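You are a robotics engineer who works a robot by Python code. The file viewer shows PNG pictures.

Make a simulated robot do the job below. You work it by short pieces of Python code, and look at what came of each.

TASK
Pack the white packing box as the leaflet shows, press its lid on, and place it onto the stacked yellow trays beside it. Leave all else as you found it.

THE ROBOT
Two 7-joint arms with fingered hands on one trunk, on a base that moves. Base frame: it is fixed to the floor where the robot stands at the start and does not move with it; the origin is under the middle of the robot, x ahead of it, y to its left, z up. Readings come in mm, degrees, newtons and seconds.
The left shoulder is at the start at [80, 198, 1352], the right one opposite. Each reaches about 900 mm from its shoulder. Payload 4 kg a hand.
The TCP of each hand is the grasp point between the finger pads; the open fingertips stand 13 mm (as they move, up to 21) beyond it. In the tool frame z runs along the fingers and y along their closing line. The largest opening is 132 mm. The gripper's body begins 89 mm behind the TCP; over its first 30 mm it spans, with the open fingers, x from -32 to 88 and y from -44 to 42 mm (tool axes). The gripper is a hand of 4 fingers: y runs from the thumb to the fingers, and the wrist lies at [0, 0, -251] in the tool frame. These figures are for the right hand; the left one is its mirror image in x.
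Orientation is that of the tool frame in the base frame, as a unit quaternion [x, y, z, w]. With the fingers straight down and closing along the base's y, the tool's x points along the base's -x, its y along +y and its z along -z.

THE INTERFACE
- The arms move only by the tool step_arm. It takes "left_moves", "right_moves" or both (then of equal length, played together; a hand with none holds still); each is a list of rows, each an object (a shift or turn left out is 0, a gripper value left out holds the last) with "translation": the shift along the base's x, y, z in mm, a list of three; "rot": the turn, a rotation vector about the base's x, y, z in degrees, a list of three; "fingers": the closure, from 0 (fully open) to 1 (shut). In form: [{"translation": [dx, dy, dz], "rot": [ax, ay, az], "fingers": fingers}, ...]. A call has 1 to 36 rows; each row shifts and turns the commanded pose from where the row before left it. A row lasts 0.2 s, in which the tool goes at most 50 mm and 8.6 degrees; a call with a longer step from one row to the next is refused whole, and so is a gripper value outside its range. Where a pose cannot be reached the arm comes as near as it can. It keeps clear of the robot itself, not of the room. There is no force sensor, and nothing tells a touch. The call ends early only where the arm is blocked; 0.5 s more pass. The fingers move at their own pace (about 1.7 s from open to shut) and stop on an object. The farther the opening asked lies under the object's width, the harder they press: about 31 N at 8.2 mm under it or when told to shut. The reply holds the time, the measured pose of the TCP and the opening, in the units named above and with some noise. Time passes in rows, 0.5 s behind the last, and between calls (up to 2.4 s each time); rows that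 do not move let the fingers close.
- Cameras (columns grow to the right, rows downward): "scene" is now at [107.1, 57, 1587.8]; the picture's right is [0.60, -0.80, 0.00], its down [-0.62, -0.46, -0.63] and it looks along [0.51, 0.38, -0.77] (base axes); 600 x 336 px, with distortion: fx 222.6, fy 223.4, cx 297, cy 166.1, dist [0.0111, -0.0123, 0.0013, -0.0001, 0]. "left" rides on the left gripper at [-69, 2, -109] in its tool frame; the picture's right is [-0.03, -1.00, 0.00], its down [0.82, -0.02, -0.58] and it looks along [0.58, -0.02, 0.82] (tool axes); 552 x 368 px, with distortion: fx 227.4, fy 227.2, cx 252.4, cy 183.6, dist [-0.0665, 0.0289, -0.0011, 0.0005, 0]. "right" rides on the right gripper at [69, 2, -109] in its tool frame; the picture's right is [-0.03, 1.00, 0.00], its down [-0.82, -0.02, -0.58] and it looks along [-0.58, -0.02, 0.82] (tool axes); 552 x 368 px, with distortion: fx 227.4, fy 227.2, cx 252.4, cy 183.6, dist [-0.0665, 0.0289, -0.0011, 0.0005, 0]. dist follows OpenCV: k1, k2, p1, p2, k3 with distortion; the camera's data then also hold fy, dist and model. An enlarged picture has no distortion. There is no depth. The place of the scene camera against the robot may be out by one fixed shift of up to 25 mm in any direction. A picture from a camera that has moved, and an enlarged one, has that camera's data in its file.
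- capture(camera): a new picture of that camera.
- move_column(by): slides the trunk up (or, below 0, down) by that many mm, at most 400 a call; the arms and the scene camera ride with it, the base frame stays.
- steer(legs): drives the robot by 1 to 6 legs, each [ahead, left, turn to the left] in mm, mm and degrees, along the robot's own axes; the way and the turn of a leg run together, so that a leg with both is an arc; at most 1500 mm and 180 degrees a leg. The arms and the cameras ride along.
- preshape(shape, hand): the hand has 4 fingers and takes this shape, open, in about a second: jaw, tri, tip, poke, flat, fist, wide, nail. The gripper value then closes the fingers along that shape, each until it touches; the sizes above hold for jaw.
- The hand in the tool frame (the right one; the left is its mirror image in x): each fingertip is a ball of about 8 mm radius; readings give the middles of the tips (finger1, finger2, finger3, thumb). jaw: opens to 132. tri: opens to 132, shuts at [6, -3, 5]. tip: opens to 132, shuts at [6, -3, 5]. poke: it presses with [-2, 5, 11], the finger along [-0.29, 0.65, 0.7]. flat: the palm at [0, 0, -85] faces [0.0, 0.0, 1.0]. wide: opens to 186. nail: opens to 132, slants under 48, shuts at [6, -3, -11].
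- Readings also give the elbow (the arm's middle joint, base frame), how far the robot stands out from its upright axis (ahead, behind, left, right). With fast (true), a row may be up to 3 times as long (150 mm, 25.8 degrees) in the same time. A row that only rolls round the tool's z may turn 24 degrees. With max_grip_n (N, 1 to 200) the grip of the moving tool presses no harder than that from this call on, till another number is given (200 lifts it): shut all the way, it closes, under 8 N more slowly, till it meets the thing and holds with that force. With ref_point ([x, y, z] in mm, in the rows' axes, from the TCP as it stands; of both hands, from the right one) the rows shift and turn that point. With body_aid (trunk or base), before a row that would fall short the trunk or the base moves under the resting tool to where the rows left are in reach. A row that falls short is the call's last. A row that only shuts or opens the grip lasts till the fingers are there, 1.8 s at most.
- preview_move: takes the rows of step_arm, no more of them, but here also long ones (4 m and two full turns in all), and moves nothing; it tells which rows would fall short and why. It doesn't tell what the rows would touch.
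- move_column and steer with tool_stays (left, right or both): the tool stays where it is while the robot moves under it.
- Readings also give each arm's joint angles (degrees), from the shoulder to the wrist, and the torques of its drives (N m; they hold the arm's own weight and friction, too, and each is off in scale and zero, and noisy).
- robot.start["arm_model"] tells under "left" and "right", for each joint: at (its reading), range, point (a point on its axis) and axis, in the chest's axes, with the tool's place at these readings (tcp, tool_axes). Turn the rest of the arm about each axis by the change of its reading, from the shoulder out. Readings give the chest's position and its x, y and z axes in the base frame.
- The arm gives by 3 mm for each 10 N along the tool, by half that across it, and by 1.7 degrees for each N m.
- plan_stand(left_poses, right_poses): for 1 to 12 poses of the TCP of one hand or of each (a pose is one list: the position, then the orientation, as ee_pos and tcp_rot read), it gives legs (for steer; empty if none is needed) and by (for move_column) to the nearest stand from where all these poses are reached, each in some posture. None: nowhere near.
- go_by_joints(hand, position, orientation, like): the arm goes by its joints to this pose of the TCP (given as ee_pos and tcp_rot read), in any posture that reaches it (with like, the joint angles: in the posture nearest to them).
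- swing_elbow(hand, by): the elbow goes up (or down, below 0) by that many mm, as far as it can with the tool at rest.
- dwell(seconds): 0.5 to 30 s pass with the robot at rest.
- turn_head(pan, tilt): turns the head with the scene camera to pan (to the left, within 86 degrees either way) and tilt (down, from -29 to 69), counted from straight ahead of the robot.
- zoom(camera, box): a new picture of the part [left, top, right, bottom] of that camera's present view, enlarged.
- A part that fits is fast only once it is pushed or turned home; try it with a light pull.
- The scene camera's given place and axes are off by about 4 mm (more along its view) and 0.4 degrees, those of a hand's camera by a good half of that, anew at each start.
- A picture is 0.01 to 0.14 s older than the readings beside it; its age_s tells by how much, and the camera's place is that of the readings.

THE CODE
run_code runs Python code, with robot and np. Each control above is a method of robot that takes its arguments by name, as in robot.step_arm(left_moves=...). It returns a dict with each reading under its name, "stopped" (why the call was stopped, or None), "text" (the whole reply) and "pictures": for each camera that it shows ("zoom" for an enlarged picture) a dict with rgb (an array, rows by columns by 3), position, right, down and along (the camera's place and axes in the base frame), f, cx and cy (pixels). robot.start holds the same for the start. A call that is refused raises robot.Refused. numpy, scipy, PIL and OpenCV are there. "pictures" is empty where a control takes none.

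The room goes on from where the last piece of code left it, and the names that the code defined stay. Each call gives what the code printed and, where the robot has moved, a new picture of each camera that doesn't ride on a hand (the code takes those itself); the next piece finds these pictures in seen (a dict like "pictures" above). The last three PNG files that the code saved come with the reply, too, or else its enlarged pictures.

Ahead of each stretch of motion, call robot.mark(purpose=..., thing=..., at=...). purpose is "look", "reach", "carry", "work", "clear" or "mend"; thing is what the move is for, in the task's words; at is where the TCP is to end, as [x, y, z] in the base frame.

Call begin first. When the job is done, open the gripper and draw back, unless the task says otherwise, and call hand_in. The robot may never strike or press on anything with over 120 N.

Request:
begin()

```text
The code runs in /workdir/runs/start0.
clock: 0.0
left_ee_pos: [285.2, 359.5, 933.2]
left_tcp_rot: [0.0, 1.0, 0.0, 0.0]
left_grip_width: 132.1
left_shape: jaw
left_fingertips: [[-17.7, 74.4, 5.4], [17.6, 73.7, 4.6], [17.9, -73.9, 5.5], [-17.7, -74.1, 5.5]]
left_joint angles: [38.7, -40.4, 57.0, 101.4, 106.1, 163.6, 157.4]
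left_joint torques: [0.31, 1.59, 10.8, 5.61, 0.11, 0.18, 0.19]
left_elbow: [59.2, 180.0, 1073.5]
right_ee_pos: [451.5, 79.1, 932.2]
right_tcp_rot: [0.0, 1.0, 0.0, 0.001]
right_grip_width: 132.0
right_shape: jaw
right_fingertips: [[18.2, 73.9, 5.5], [-18.0, 73.9, 5.3], [-17.4, -74.0, 4.6], [17.7, -74.1, 4.4]]
right_joint angles: [-36.7, 16.6, 19.2, 81.9, 107.7, 161.8, 54.4]
right_joint torques: [-1.61, 13.8, 12.2, 6.72, 0.09, -0.02, 0.03]
right_elbow: [222.7, -95.2, 1077.4]
trunk travel left (down, up): [-761.0, 79.0]
robot x, y, heading: [1.0, 2.8, -0.0]
stands out: [512.0, 275.0, 444.0, 291.0]
chest position: [2.7, 1.9, 1351.4]
chest axes: [[1.0, 0.0, -0.0014], [0.0, 1.0, -0.001], [0.0014, 0.001, 1.0]]
head pan, tilt: [36.5, 50.6]
at 0 s; pictures: scene
```

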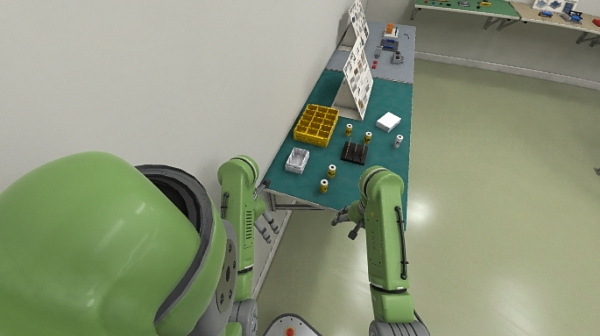

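```python
from PIL import Image
import json
print({k:(v if k not in('pictures','text') else '') for k,v in robot.start.items()})
p=robot.start['pictures']['scene']
print({k:v for k,v in p.items() if k!='rgb'})
z=robot.zoom(camera='scene',box=[270,90,420,210])
print({k:v for k,v in z['pictures']['zoom'].items() if k!='rgb'}, z['pictures']['zoom']['rgb'].shape)
z2=robot.zoom(camera='scene',box=[320,30,400,125])
```

```text
{'stopped': None, 'text': '', 'clock': 0.0, 'left_ee_pos': [285.2, 359.5, 933.2], 'left_tcp_rot': [0.0, 1.0, 0.0, 0.0], 'left_grip_width': 132.1, 'left_shape': 'jaw', 'left_fingertips': [[-17.7, 74.4, 5.4], [17.6, 73.7, 4.6], [17.9, -73.9, 5.5], [-17.7, -74.1, 5.5]], 'left_joint angles': [38.7, -40.4, 57.0, 101.4, 106.1, 163.6, 157.4], 'left_joint torques': [0.31, 1.59, 10.8, 5.61, 0.11, 0.18, 0.19], 'left_elbow': [59.2, 180.0, 1073.5], 'right_ee_pos': [451.5, 79.1, 932.2], 'right_tcp_rot': [0.0, 1.0, 0.0, 0.001], 'right_grip_width': 132.0, 'right_shape': 'jaw', 'right_fingertips': [[18.2, 73.9, 5.5], [-18.0, 73.9, 5.3], [-17.4, -74.0, 4.6], [17.7, -74.1, 4.4]], 'right_joint angles': [-36.7, 16.6, 19.2, 81.9, 107.7, 161.8, 54.4], 'right_joint torques': [-1.61, 13.8, 12.2, 6.72, 0.09, -0.02, 0.03], 'right_elbow': [222.7, -95.2, 1077.4], 'trunk travel left (down, up)': [-761.0, 79.0], 'robot x, y, heading': [1.0, 2.8, -0.0], 'stands out': [512.0, 275.0, 444.0, 291.0], 'chest position': [2.7, 1.9, 1351.4], 'chest axes': [[1.0, 0.0, -0.0014], [0.0, 1.0, -0.001], [0.0014, 0.001, 1.0]], 'head pan, tilt': [36.5, 50.6], 'pictures': '', 'arm_model': {'left': {'at': [38.67, -40.42, 57.02, 101.42, 106.12, 163.58, 157.44], 'range': [[-107.0, 107.0], [-66.0, 124.0], [-26.0, 95.0], [2.0, 147.0], [-164.0, 164.0], [-164.0, 164.0], [-172.0, 172.0]], 'point': [[77.9, 196.1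, 100.5], [78.1, 196.2, 0.4], [-6.8, 128.3, -127.6], [57.8, 180.0, -278.1], [138.3, 244.4, -263.9], [281.2, 358.7, -166.1], [281.4, 358.8, -236.1]], 'axis': [[-0.0014, -0.001, 1.0], [0.6249, -0.7807, 0.0001], [0.6249, -0.7807, 0.0001], [0.6249, -0.7807, 0.0001], [-0.6886, -0.5512, -0.4713], [-0.8008, -0.3329, 0.498], [-0.0023, -0.0012, 1.0]], 'slides': [False, False, False, False, False, False, False], 'tcp': [281.8, 359.0, -417.4], 'tool_axes': [[-1.0, -0.0002, -0.0023], [-0.0002, 1.0, 0.0012], [0.0023, 0.0012, -1.0]]}, 'right': {'at': [-36.67, 16.55, 19.17, 81.88, 107.69, 161.85, 54.38], 'range': [[-107.0, 107.0], [-66.0, 124.0], [-26.0, 95.0], [2.0, 147.0], [-164.0, 164.0], [-164.0, 164.0], [-172.0, 172.0]], 'point': [[77.9, -199.0, 100.1], [78.1, -198.9, 0.1], [116.7, -170.2, -160.8], [218.9, -94.0, -275.9], [301.7, -32.4, -262.5], [449.1, 77.3, -166.0], [449.2, 77.4, -236.0]], 'axis': [[0.0014, 0.001, -1.0], [0.5972, -0.8021, 0.0001], [0.5972, -0.8021, 0.0001], [0.5972, -0.8021, 0.0001], [0.7102, 0.5288, 0.4647], [0.5056, 0.7045, -0.498], [0.0024, 0.0013, -1.0]], 'slides': [False, False, False, False, False, False, False], 'tcp': [449.7, 77.7, -417.4], 'tool_axes': [[-1.0, 0.0001, -0.0024], [0.0001, 1.0, 0.0013], [0.0024, 0.0013, -1.0]]}}}
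{'position': array([ 107.1,   57. , 1587.8]), 'right': array([ 0.5952, -0.8036,  0.    ]), 'down': array([-0.6221, -0.4607, -0.6331]), 'along': array([ 0.5087,  0.3768, -0.7741]), 'f': 222.6, 'cx': 297.0, 'cy': 166.1, 'fy': 223.4, 'dist': array([ 0.0111, -0.0123,  0.0013, -0.0001,  0.    ]), 'model': 'radial', 'age_s': 0.036}
{'position': array([ 107.1,   57. , 1587.8]), 'right': array([ 0.5952, -0.8036,  0.    ]), 'down': array([-0.6221, -0.4607, -0.6331]), 'along': array([ 0.5087,  0.3768, -0.7741]), 'f': 618.0, 'cx': 167.0, 'cy': 210.5, 'age_s': 0.036} (332, 600, 3)
at 0 s; pictures: 002_zoom.png, 003_zoom.png
```

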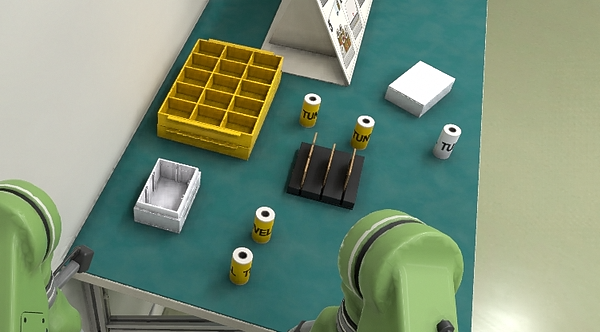

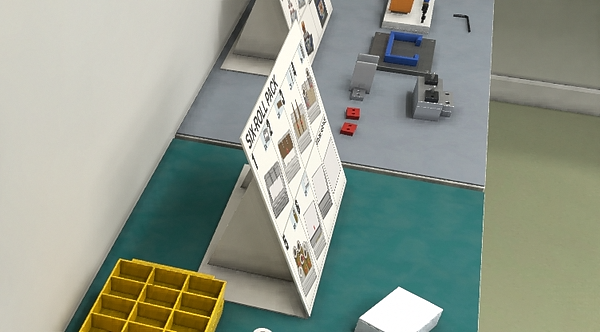

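```python
import cv2
def save(z,name,scale=1):
    p=z['pictures']['zoom'] if 'pictures' in z else z
    im=Image.fromarray(p['rgb'])
    if scale!=1: im=im.resize((int(im.width*scale),int(im.height*scale)),Image.LANCZOS)
    im.save(name); return p
a=save(robot.zoom(camera='scene',box=[335,35,390,80]),'a.png',2)
b=save(robot.zoom(camera='scene',box=[335,75,390,125]),'b.png',2)
c=save(robot.capture(camera='scene')['pictures']['scene'],'c.png',2)
```

```text
at 0 s; pictures: a.png, b.png, c.png
```

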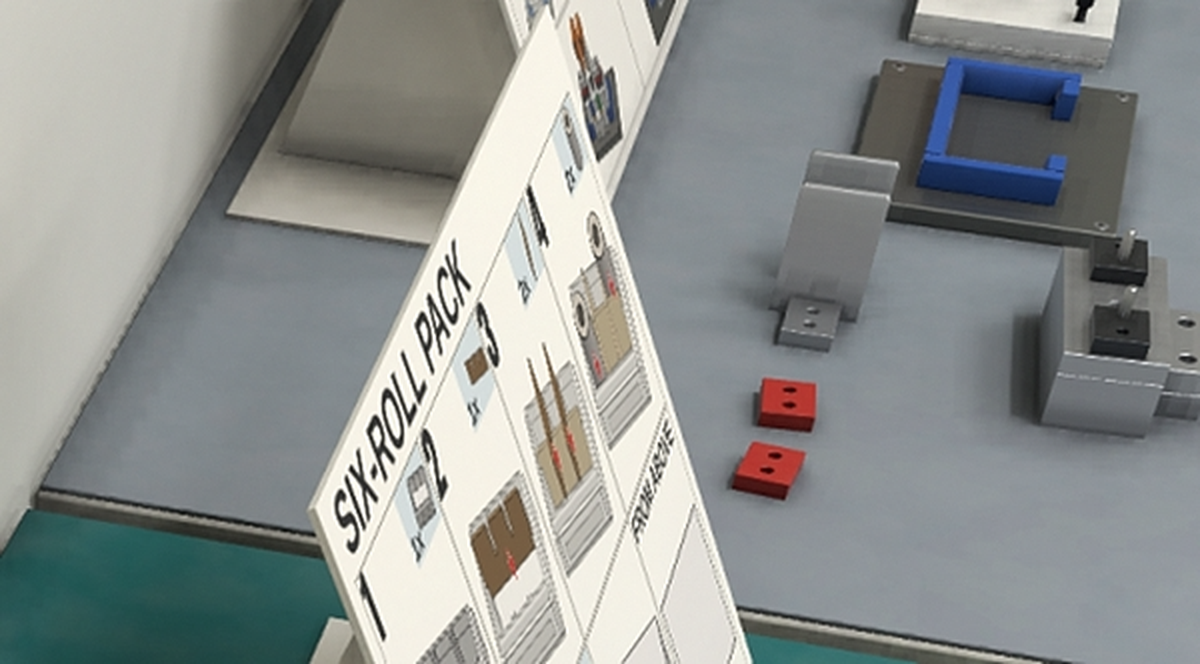

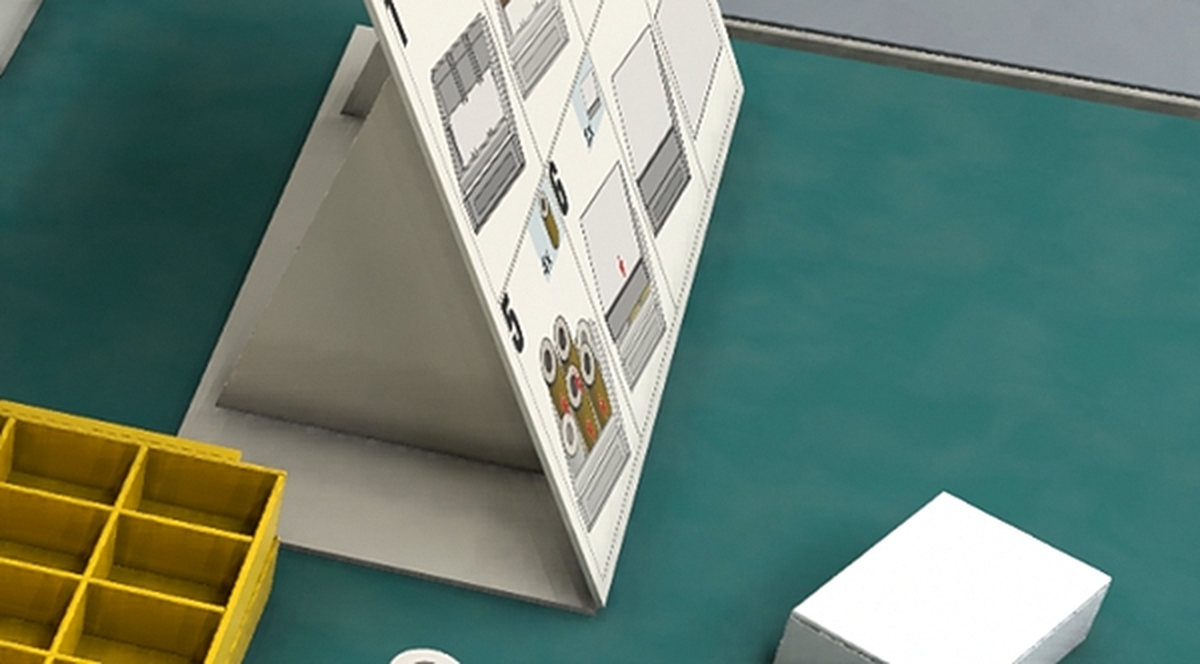

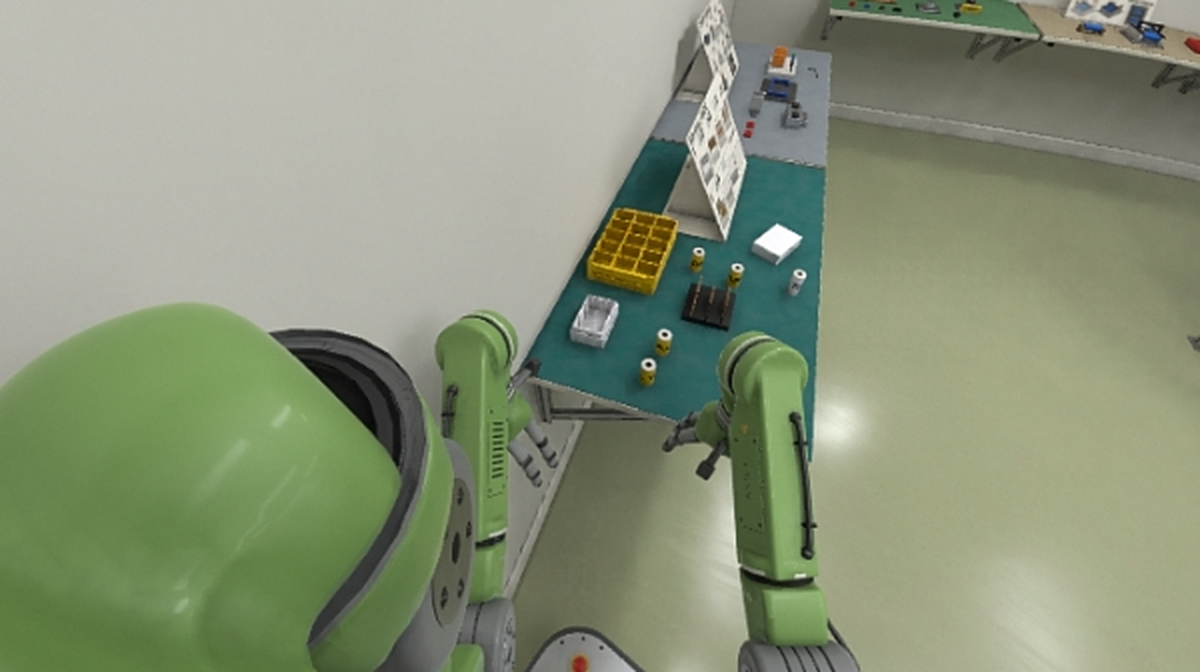

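```python
def cap(cam,name=None,scale=2):
    r=robot.capture(camera=cam); p=r['pictures'][cam]
    if name: save(p,name,scale)
    return p
def ray(p,u,v):
    f=p['f']; fy=p.get('fy',f)
    if 'dist' in p and p['dist'] is not None:
        K=np.array([[f,0,p['cx']],[0,fy,p['cy']],[0,0,1]])
        x,y=cv2.undistortPoints(np.array([[[u,v]]],float),K,np.array(p['dist'],float))[0,0]
    else: x,y=(u-p['cx'])/f,(v-p['cy'])/fy
    d=np.array(p['along'])+x*np.array(p['right'])+y*np.array(p['down'])
    return np.array(p['position'],float),d/np.linalg.norm(d)
def onz(p,u,v,z):
    o,d=ray(p,u,v); return o+d*(z-o[2])/d[2]
def proj(p,X):
    X=np.atleast_2d(np.array(X,float))-np.array(p['position'])
    c=np.stack([X@p['right'],X@p['down'],X@p['along']],1)
    f=p['f']; fy=p.get('fy',f)
    K=np.array([[f,0,p['cx']],[0,fy,p['cy']],[0,0,1]])
    D=np.array(p['dist'],float) if p.get('dist') is not None else np.zeros(5)
    return cv2.projectPoints(c,np.zeros(3),np.zeros(3),K,D)[0][:,0]
def tri(obs):
    A=np.zeros((3,3));b=np.zeros(3);R=[]
    for p,u,v in obs:
        o,d=ray(p,u,v);M=np.eye(3)-np.outer(d,d);A+=M;b+=M@o;R.append((o,M))
    X=np.linalg.solve(A,b)
    return X,[round(float(np.linalg.norm(M@(X-o))),1) for o,M in R]
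np.set_printoptions(precision=1,suppress=True,linewidth=160)
S0=cap('scene');L0=cap('left','a.png');R0=cap('right','b.png')
for p in (L0,R0): print({k:np.round(v,3).tolist() if isinstance(v,np.ndarray) else v for k,v in p.items() if k!='rgb'})
```

```text
{'position': [352.8, 364.2, 1041.5], 'right': [0.027, -1.0, 0.0], 'down': [-0.816, -0.022, 0.578], 'along': [-0.577, -0.016, -0.816], 'f': 227.4, 'cx': 252.4, 'cy': 183.6, 'fy': 227.2, 'dist': [-0.066, 0.029, -0.001, 0.0, 0.0], 'model': 'radial', 'age_s': 0.043}
{'position': [381.8, 81.0, 1042.6], 'right': [0.026, 1.0, -0.0], 'down': [0.816, -0.021, 0.578], 'along': [0.578, -0.015, -0.816], 'f': 227.4, 'cx': 252.4, 'cy': 183.6, 'fy': 227.2, 'dist': [-0.066, 0.029, -0.001, 0.0, 0.0], 'model': 'radial', 'age_s': 0.026}
at 0 s; pictures: a.png, b.png
```

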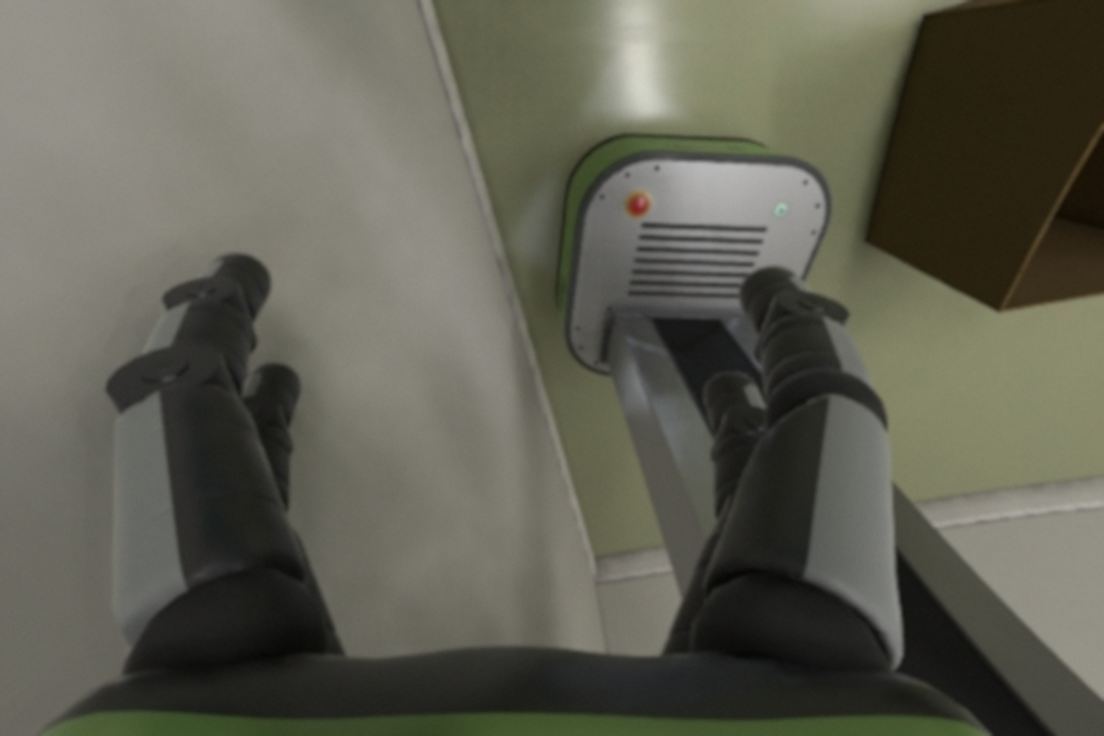

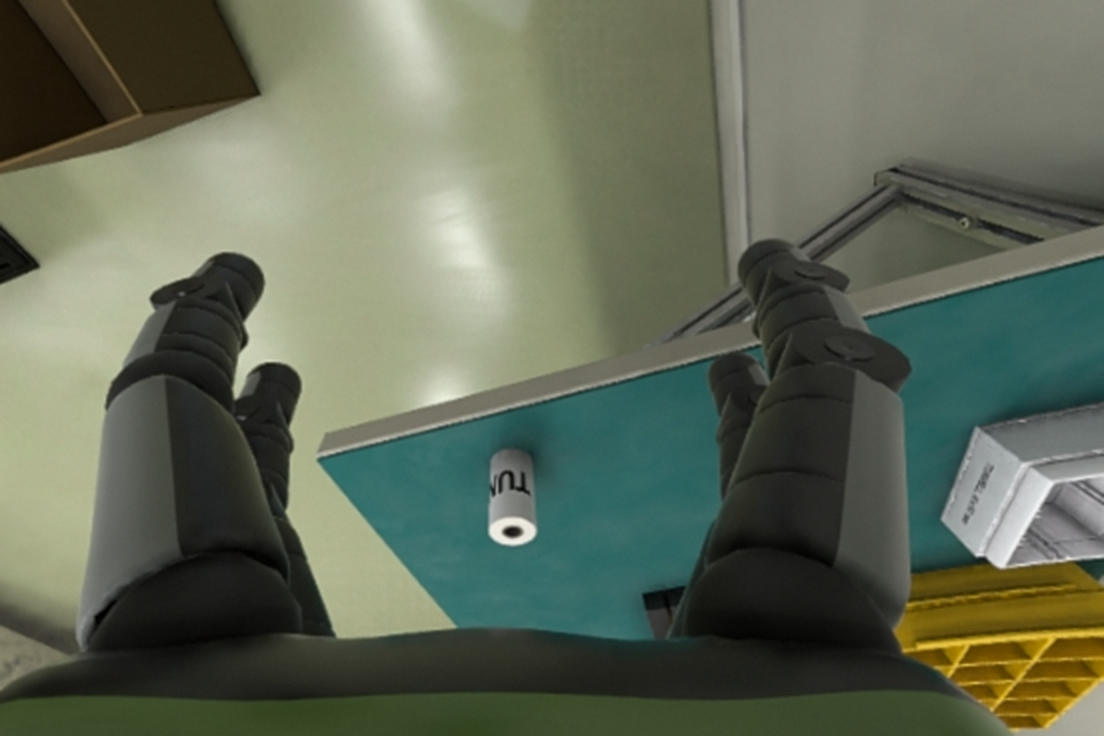

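```python
for z in (700,750,780,800,820,850):
    print(z,'edge scene',onz(S0,530/2,378/2,z),onz(S0,680/2,423/2,z),'front',onz(S0,810/2,450/2,z),onz(S0,826/2,168/2,z),' R',onz(R0,318/2,458/2,z),onz(R0,1100/2,255/2,z))
print('wall',onz(S0,584/2,425/2,0),onz(S0,510/2,590/2,0),onz(L0,420/2,0,0),onz(L0,597/2,555/2,0), 'back wall',onz(L0,1100/2,480/2,0))
print('carton L',[onz(L0,u/2,v/2,0) for u,v in [(868,240),(925,15)]])
print('carton R',[onz(R0,u/2,v/2,0) for u,v in [(260,93),(218,0),(0,172)]], onz(R0,38/2,265/2,0))
save(robot.zoom(camera='right',box=[0,0,200,160]),'a.png',2)
save(robot.zoom(camera='left',box=[352,0,552,200]),'b.png',2)
save(robot.zoom(camera='right',box=[432,180,552,310]),'c.png',2)
```

```text
700 edge scene [487.5 528.  700. ] [596.3 183.2 700. ] front [705.1 -68.5 700. ] [1824.   266.7  700. ]  R [ 741.1 -132.9  700. ] [527.5 554.  700. ]
750 edge scene [466.1 501.5 750. ] [568.8 176.1 750. ] front [671.4 -61.5 750. ] [1727.3  254.9  750. ]  R [ 688.7 -101.7  750. ] [506.3 485.  750. ]
780 edge scene [453.2 485.6 780. ] [552.2 171.8 780. ] front [651.2 -57.2 780. ] [1669.3  247.8  780. ]  R [657.2 -83.  780. ] [493.5 443.6 780. ]
800 edge scene [444.7 474.9 800. ] [541.2 169.  800. ] front [637.7 -54.4 800. ] [1630.6  243.1  800. ]  R [636.2 -70.5 800. ] [485.  415.9 800. ]
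820 edge scene [436.1 464.3 820. ] [530.2 166.1 820. ] front [624.3 -51.6 820. ] [1592.   238.4  820. ]  R [615.3 -58.  820. ] [476.5 388.3 820. ]
850 edge scene [423.3 448.4 850. ] [513.7 161.9 850. ] front [604.1 -47.3 850. ] [1533.9  231.3  850. ]  R [583.8 -39.3 850. ] [463.7 346.9 850. ]
wall [749.5 581.8   0. ] [162.4 424.4   0. ] [431.2 521.    0. ] [-1305.6   -53.      0. ] back wall [ -817.5 -1754.4     0. ]
carton L [array([  13.6, -519.6,    0. ]), array([ 433.7, -411. ,    0. ])]
carton R [array([ 431.4, -414. ,    0. ]), array([ 283.5, -442.6,    0. ]), array([  563.1, -1043.5,     0. ])] [  777.2 -1102.6     0. ]
at 0 s; pictures: a.png, b.png, c.png
```

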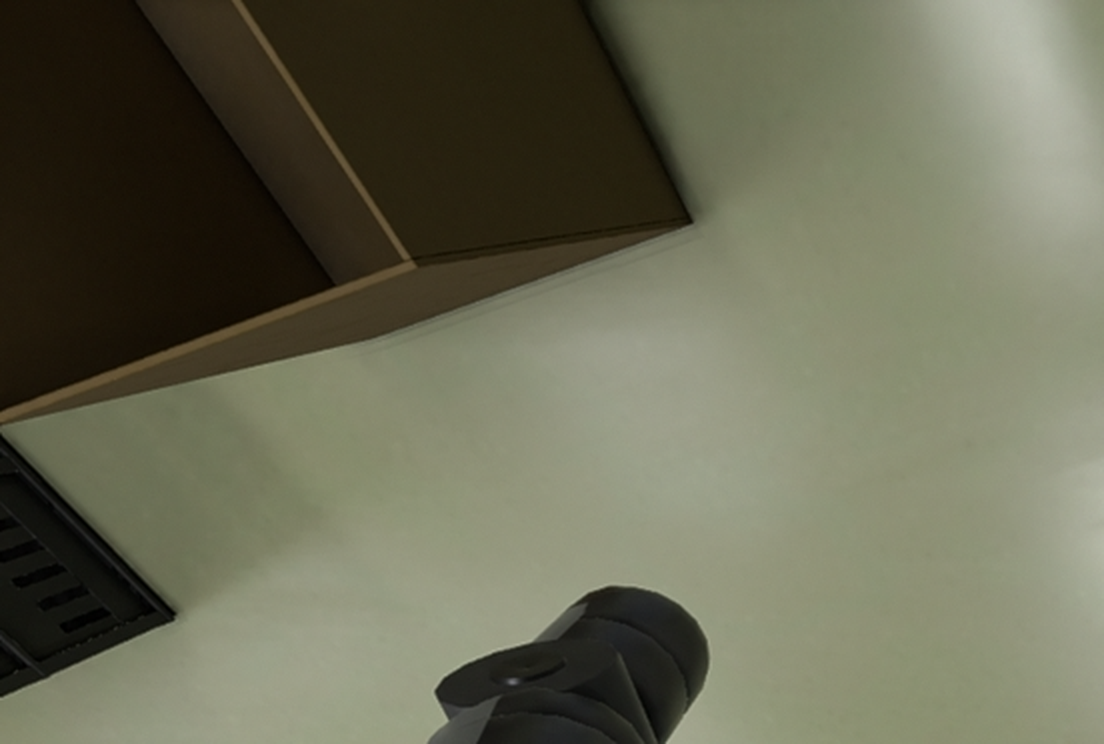

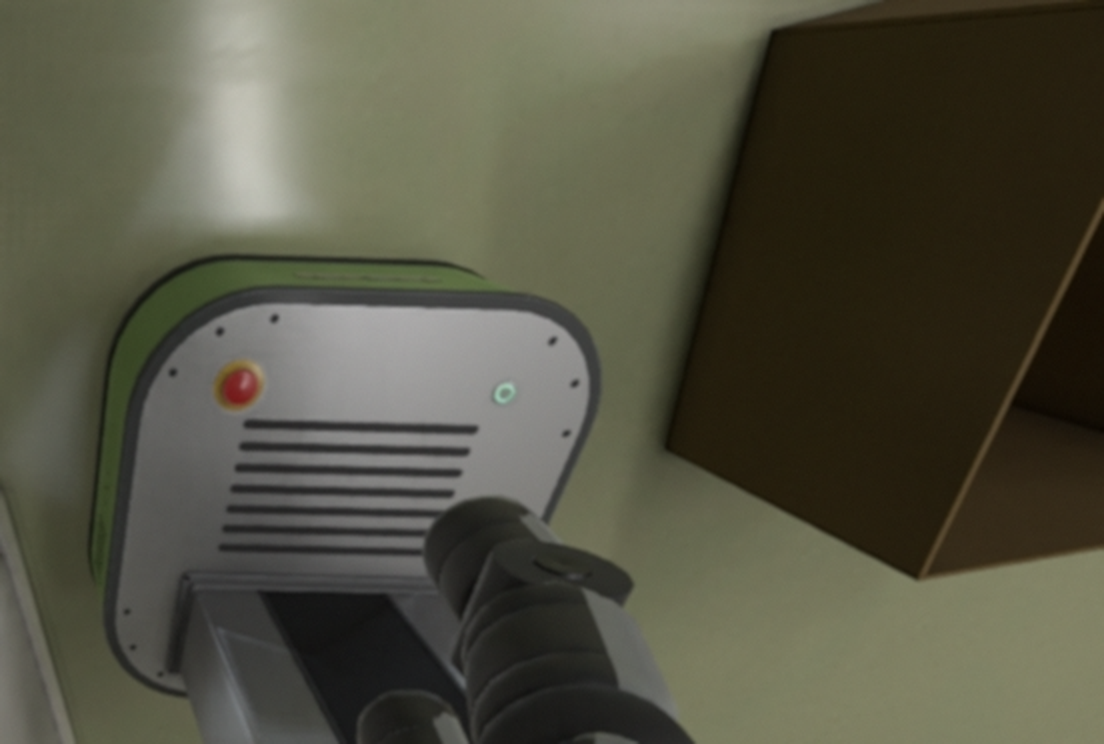

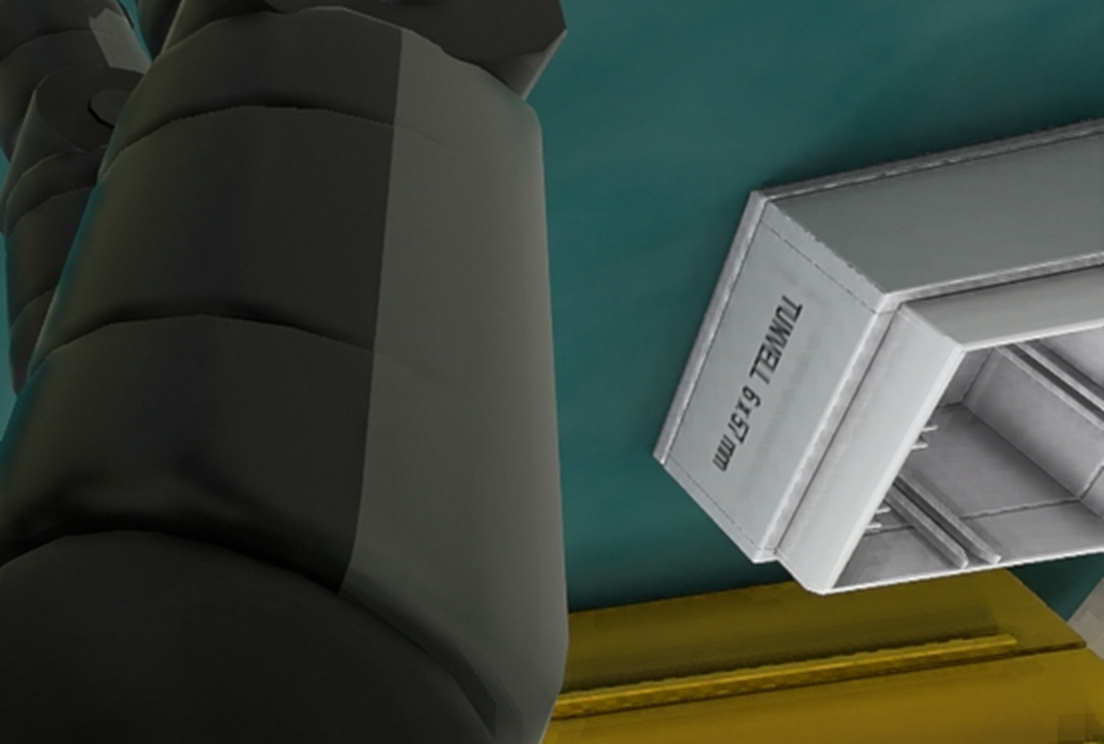

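```python
def mosaic(cam,box,scale=6,n=1):
    # undistorted mosaic of a region, built from sharp zooms; returns a pinhole picture dict
    l,t,r,b=box
    W,H=(100,55) if cam=='scene' else (92,61)
    tiles=[]
    nx=max(1,int(np.ceil((r-l)/(W*0.9)))); ny=max(1,int(np.ceil((b-t)/(H*0.9))))
    for cx_ in l+(np.arange(nx)+.5)*(r-l)/nx:
        for cy_ in t+(np.arange(ny)+.5)*(b-t)/ny:
            bx=[cx_-W/2,cy_-H/2,cx_+W/2,cy_+H/2]
            IW,IH=(600,336) if cam=='scene' else (552,368)
            dx=max(0,-bx[0])-max(0,bx[2]-IW); dy=max(0,-bx[1])-max(0,bx[3]-IH)
            bx=[int(round(bx[0]+dx)),int(round(bx[1]+dy)),int(round(bx[2]+dx)),int(round(bx[3]+dy))]
            for k in range(n): tiles.append(robot.zoom(camera=cam,box=bx)['pictures']['zoom'])
    p0=tiles[0]; f0,c0=(222.6,(297,166.1)) if cam=='scene' else (227.4,(252.4,183.6))
    f=f0*scale; cx=(c0[0]-l)*scale; cy=(c0[1]-t)*scale
    w,h=int((r-l)*scale),int((b-t)*scale)
    acc=np.zeros((h,w,3));wt=np.zeros((h,w,1))
    for p in tiles:
        s=f/p['f']; M=np.array([[s,0,cx-s*p['cx']],[0,s,cy-s*p['cy']]])
        acc+=cv2.warpAffine(p['rgb'].astype(np.float32),M,(w,h),flags=cv2.INTER_CUBIC,borderMode=cv2.BORDER_REPLICATE)*(m:=(cv2.warpAffine(np.ones(p['rgb'].shape[:2],np.float32),M,(w,h))>0.99)[...,None]); wt+=m
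    out=dict(rgb=np.clip(acc/np.maximum(wt,1e-6),0,255).astype(np.uint8),position=p0['position'],right=p0['right'],down=p0['down'],along=p0['along'],f=f,cx=cx,cy=cy)
    return out
M=mosaic('scene',[335,30,385,125],10,3); save(M,'a.png')
```

```text
at 0 s; pictures: a.png
```

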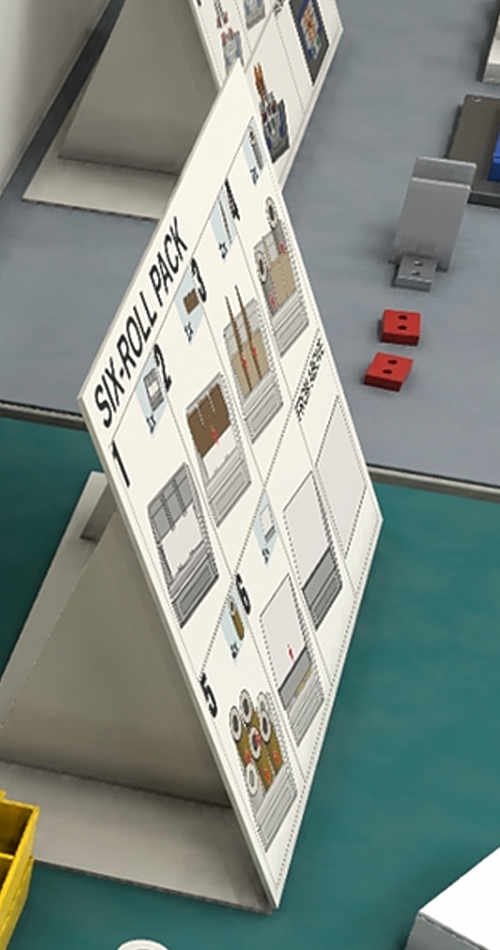

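```python
src=np.float32([[81,398],[239,62],[382,520],[277,908]])
Hm=cv2.getPerspectiveTransform(src,np.float32([[0,0],[1400,0],[1400,990],[0,990]]))
Image.fromarray(cv2.warpPerspective(M['rgb'],Hm,(1400,990),flags=cv2.INTER_CUBIC)).save('a.png')
print(onz(M,277,908,850),onz(M,382,520,850))
save(mosaic('scene',[275,95,410,205],9,1),'b.png')
```

```text
[1034.4  323.8  850. ] [1414.   437.4  850. ]
at 0 s; pictures: a.png, b.png
```

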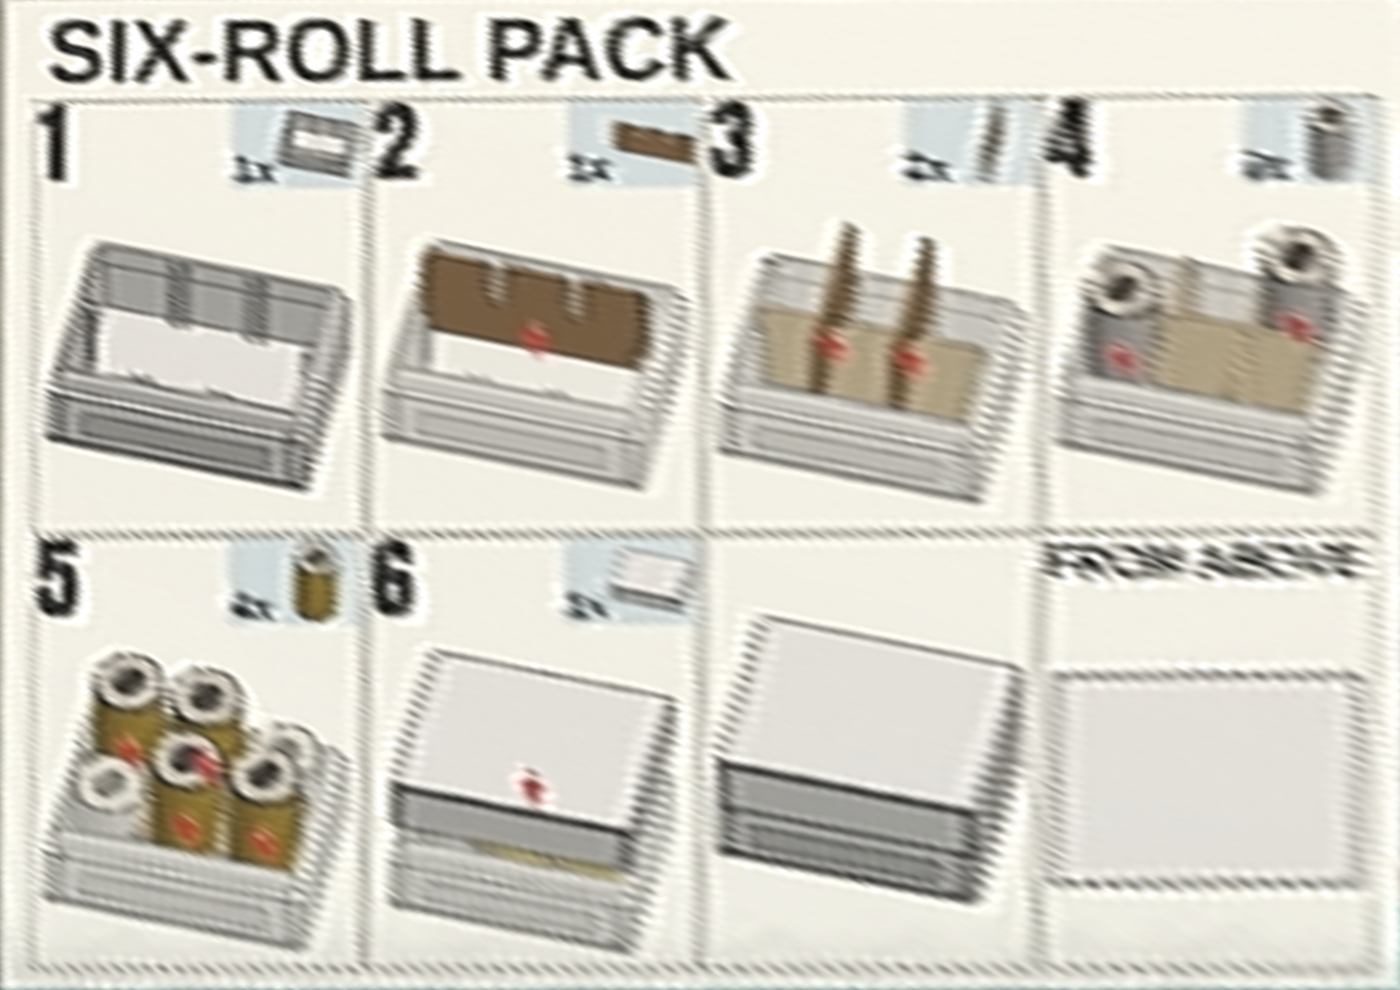

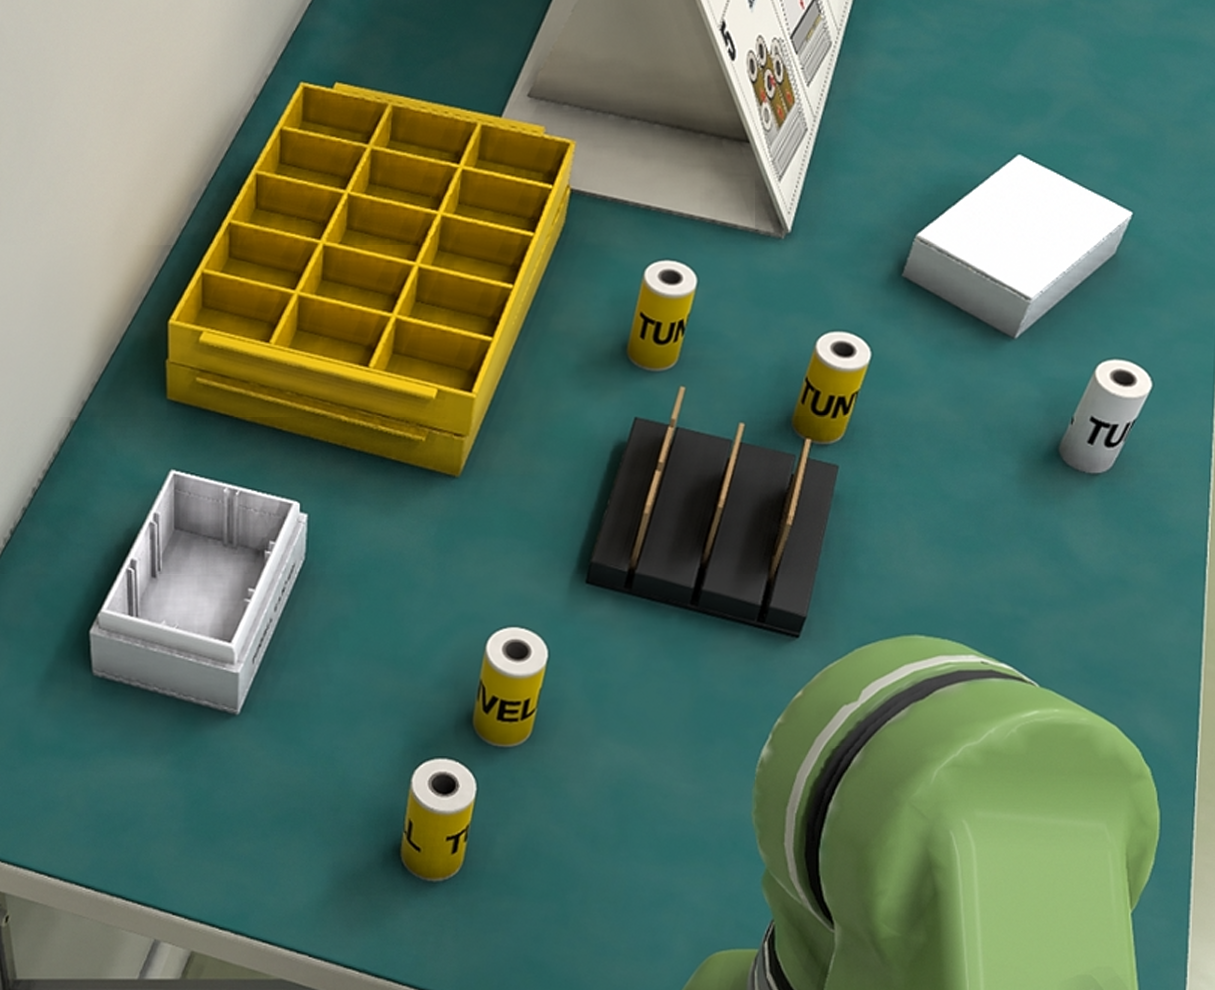

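```python
MS=mosaic('scene',[275,95,410,205],9,1)
MR=mosaic('right',[432,180,552,310],8,1); save(MR,'a.png')
MB=mosaic('scene',[280,140,320,180],24,4); save(MB,'b.png')
MK=mosaic('scene',[332,130,378,172],24,4); save(MK,'c.png')
```

```text
at 0 s; pictures: a.png, b.png, c.png
```

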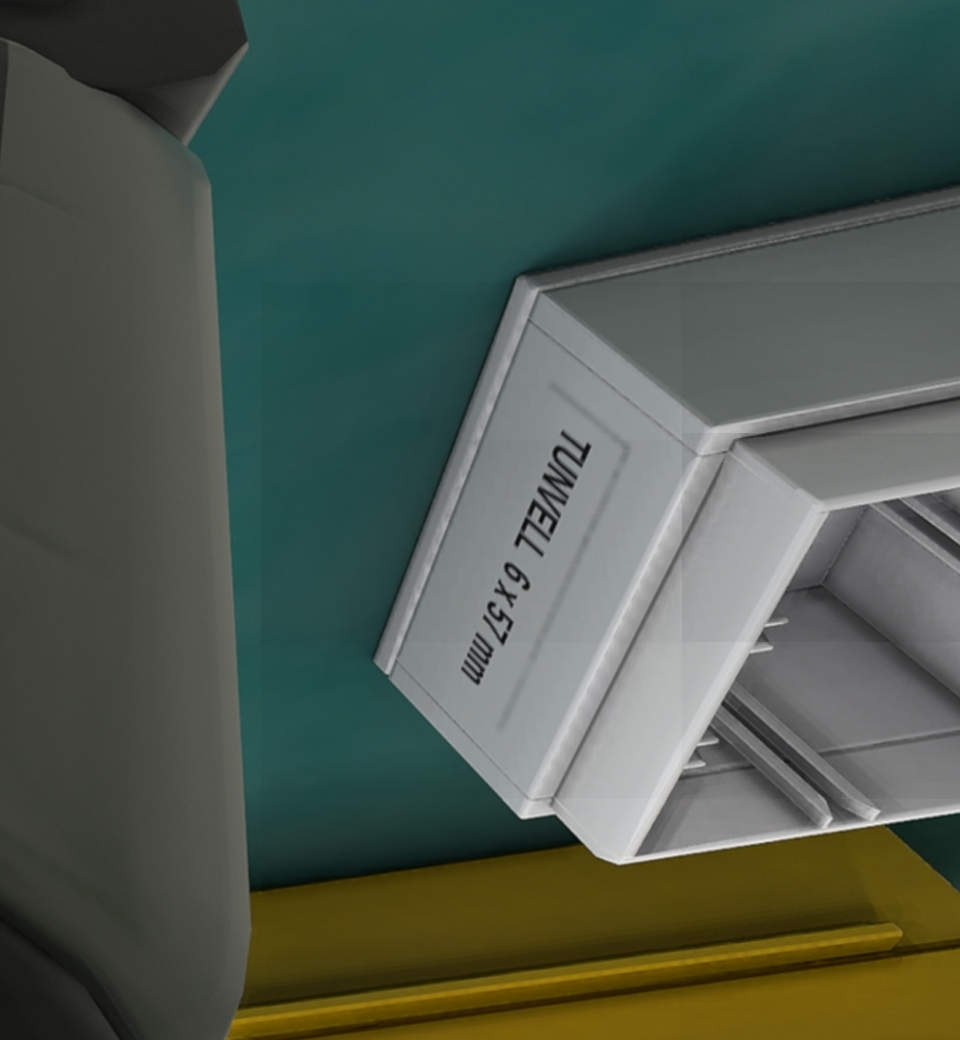

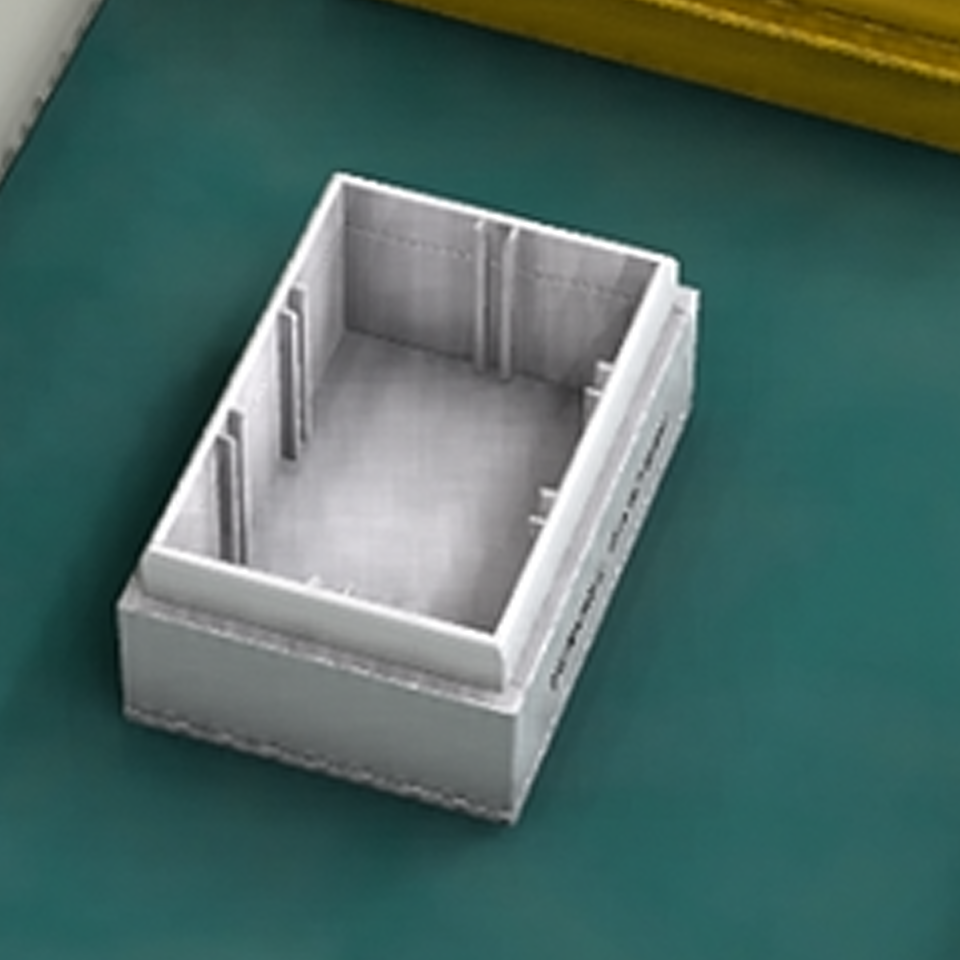

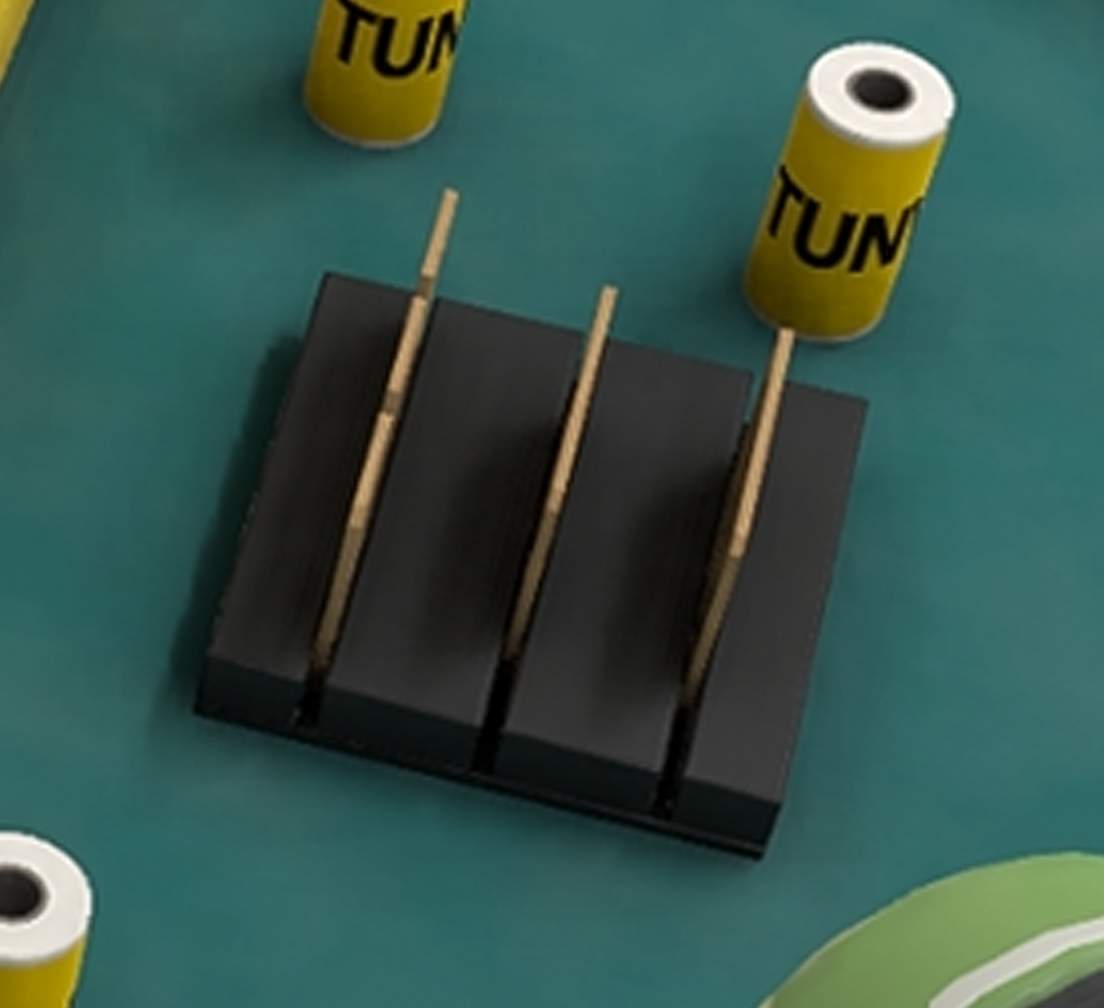

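```python
for nm,(a,b) in dict(bot_near=((516,823),(519,276)),bot_far=((692,410),(374,659)),sh_near=((517,709),(711,429)),sh_far=((698,291),(523,818)),top_near=((500,640),(824,506)),top_far=((670,258),(620,863))).items():
    print(nm,*tri([(MB,*a),(MR,*b)]))
print('tray',*tri([(MS,168,399),(MR,886,827)]))
```

```text
bot_near [583.  382.5 831.4] [3.3, 3.3]
bot_far [680.4 412.  832.8] [2.6, 2.6]
sh_near [583.8 383.4 862.3] [3.2, 3.2]
sh_far [681.5 413.  864. ] [2.5, 2.5]
top_near [586.5 389.3 874.2] [3.1, 3.1]
top_far [676.5 416.3 875.1] [2.6, 2.6]
tray [727.6 532.9 838.9] [3.6, 3.6]
at 0 s; pictures: none, as the robot has not moved
```

```python
from scipy.spatial.transform import Rotation as Rot
from scipy.optimize import least_squares
TH=np.radians(16.5); T=np.array([np.cos(TH),np.sin(TH),0]); N=np.array([-np.sin(TH),np.cos(TH),0])
def tn(X): X=np.array(X,float); return np.array([X[:2]@T[:2],X[:2]@N[:2],X[2]])
ZT=832
obj0={}
for nm,(u,v,h) in dict(y1=(443,785,57),y2=(517,651,57),y3=(671,277,57),y4=(843,350,57),w2=(1123,378,57),
   lid_a=(917,236,32),lid_b=(1020,155,32),lid_c=(1131,213,32),lid_d=(1030,299,32),
   tr_a=(168,320,62),tr_b=(302,84,62),tr_c=(574,140,62),tr_d=(474,395,62),tr_bot=(460,476,0),tr_bot2=(168,399,0),
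   rk_a=(586,581,0),rk_b=(800,636,0),rk_c=(838,465,14),rk_d=(636,419,14),
   bx_a=(92,671,0),bx_b=(237,713,0),wall1=(0,552,0),wall2=(310,0,0),edge1=(0,863,0),edge2=(400,985,0),front1=(1190,980,0),front2=(1215,400,0),leaf=(787,235,0)).items():
    obj0[nm]=onz(MS,u,v,ZT+h); print(nm,obj0[nm],tn(obj0[nm]))
obj0['w1']=onz(R0,513/2,531/2,ZT+57); print('w1',obj0['w1'],tn(obj0['w1']))
print('corner',tn(onz(R0,318/2,458/2,ZT)),tn(onz(R0,1100/2,255/2,ZT)))
AM=robot.start['arm_model']
def fk(hand,q,pts=False):
    m=AM[hand]; Rm=np.eye(3); t=np.zeros(3); P=[]
    for i in range(7):
        a=np.array(m['axis'][i]); p=np.array(m['point'][i]); P.append(Rm@p+t)
        Ri=Rot.from_rotvec(a/np.linalg.norm(a)*np.radians(q[i]-m['at'][i])).as_matrix()
        t=Rm@(p-Ri@p)+t; Rm=Rm@Ri
    X=Rm@np.array(m['tcp'])+t; Rt=Rm@np.array(m['tool_axes']).T
    return (X,Rt,np.array(P)) if pts else (X,Rt)
def Rdown(yaw): return Rot.from_euler('z',yaw,degrees=True).as_matrix()@np.diag([-1.,1,-1])
def ik(hand,X,Rt,q0=None,w=0.02):
    m=AM[hand]; rg=np.array(m['range']); q0=np.array(m['at'] if q0 is None else q0,float)
    def res(q):
        x,r=fk(hand,q); return np.r_[x-X,Rot.from_matrix(r@Rt.T).as_rotvec()*300,w*(q-q0)]
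    s=least_squares(res,np.clip(q0,rg[:,0]+1,rg[:,1]-1),bounds=(rg[:,0]+.5,rg[:,1]-.5))
    return s.x,np.linalg.norm(s.fun[:6])
for drop in (580,500,400,330,250):
    print(drop,[(r,round(ik('left',np.array([78+r,196,-drop]),Rdown(-90))[1])) for r in (50,100,150,200,300,450,500,550,580,600,620,640)])
```

```text
y1 [564.3 265.9 889. ] [616.6  94.7 889. ]
y2 [646.3 278.3 889. ] [698.8  83.3 889. ]
y3 [914.5 343.7 889. ] [974.5  69.8 889. ]
y4 [916.3 246.2 889. ] [948.5 -24.2 889. ]
w2 [981.3 123.7 889. ] [ 976.  -160.1  889. ]
lid_a [1056.2  260.   864. ] [1086.6  -50.7  864. ]
lid_b [1160.4  241.9  864. ] [1181.3  -97.6  864. ]
lid_c [1147.1  171.1  864. ] [1148.5 -161.8  864. ]
lid_d [1043.1  188.9  864. ] [1053.8 -115.1  864. ]
tr_a [724.7 533.7 894. ] [846.5 305.9 894. ]
tr_b [932.8 593.7 894. ] [1063.   304.3  894. ]
tr_c [980.5 440.9 894. ] [1065.4  144.3  894. ]
tr_d [771.1 378.1 894. ] [846.7 143.5 894. ]
tr_bot [774.1 380.7 832. ] [850.4 145.2 832. ]
tr_bot2 [729.3 538.  832. ] [852.1 308.7 832. ]
rk_a [749.6 291.8 832. ] [801.6  66.9 832. ]
rk_b [780.7 190.2 832. ] [802.5 -39.3 832. ]
rk_c [884.3 222.4 846. ] [911.1 -37.9 846. ]
rk_d [852.2 322.3 846. ] [908.6  67.  846. ]
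bx_a [557.9 454.4 832. ] [664.  277.2 832. ]
bx_b [578.8 383.5 832. ] [663.9 203.3 832. ]
wall1 [590.3 539.5 832. ] [719.2 349.6 832. ]
wall2 [1086.   690.1  832. ] [1237.3  353.2  832. ]
edge1 [447.7 419.3 832. ] [548.3 274.9 832. ]
edge2 [502.1 242.2 832. ] [550.2  89.6 832. ]
front1 [705.4 -28.1 832. ] [ 668.3 -227.3  832. ]
front2 [1065.4   83.   832. ] [1045.1 -223.   832. ]
leaf [1053.9  330.3  832. ] [1104.3   17.4  832. ]
w1 [603.8  79.7 889. ] [601.6 -95.1 889. ]
corner [ 563.5 -219.6  832. ] [557.5 222.6 832. ]
580 [(50, 0), (100, 0), (150, 0), (200, 0), (300, 0), (450, 0), (500, 0), (550, 0), (580, 16), (600, 30), (620, 45), (640, 59)]
500 [(50, 0), (100, 0), (150, 0), (200, 0), (300, 0), (450, 0), (500, 0), (550, 0), (580, 0), (600, 2), (620, 17), (640, 32)]
400 [(50, 21), (100, 0), (150, 0), (200, 0), (300, 0), (450, 0), (500, 0), (550, 0), (580, 0), (600, 0), (620, 0), (640, 8)]
330 [(50, 57), (100, 35), (150, 37), (200, 28), (300, 9), (450, 0), (500, 0), (550, 0), (580, 0), (600, 0), (620, 0), (640, 0)]
250 [(50, 122), (100, 100), (150, 93), (200, 86), (300, 66), (450, 6), (500, 0), (550, 0), (580, 0), (600, 0), (620, 0), (640, 0)]
at 0 s; pictures: none, as the robot has not moved
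```

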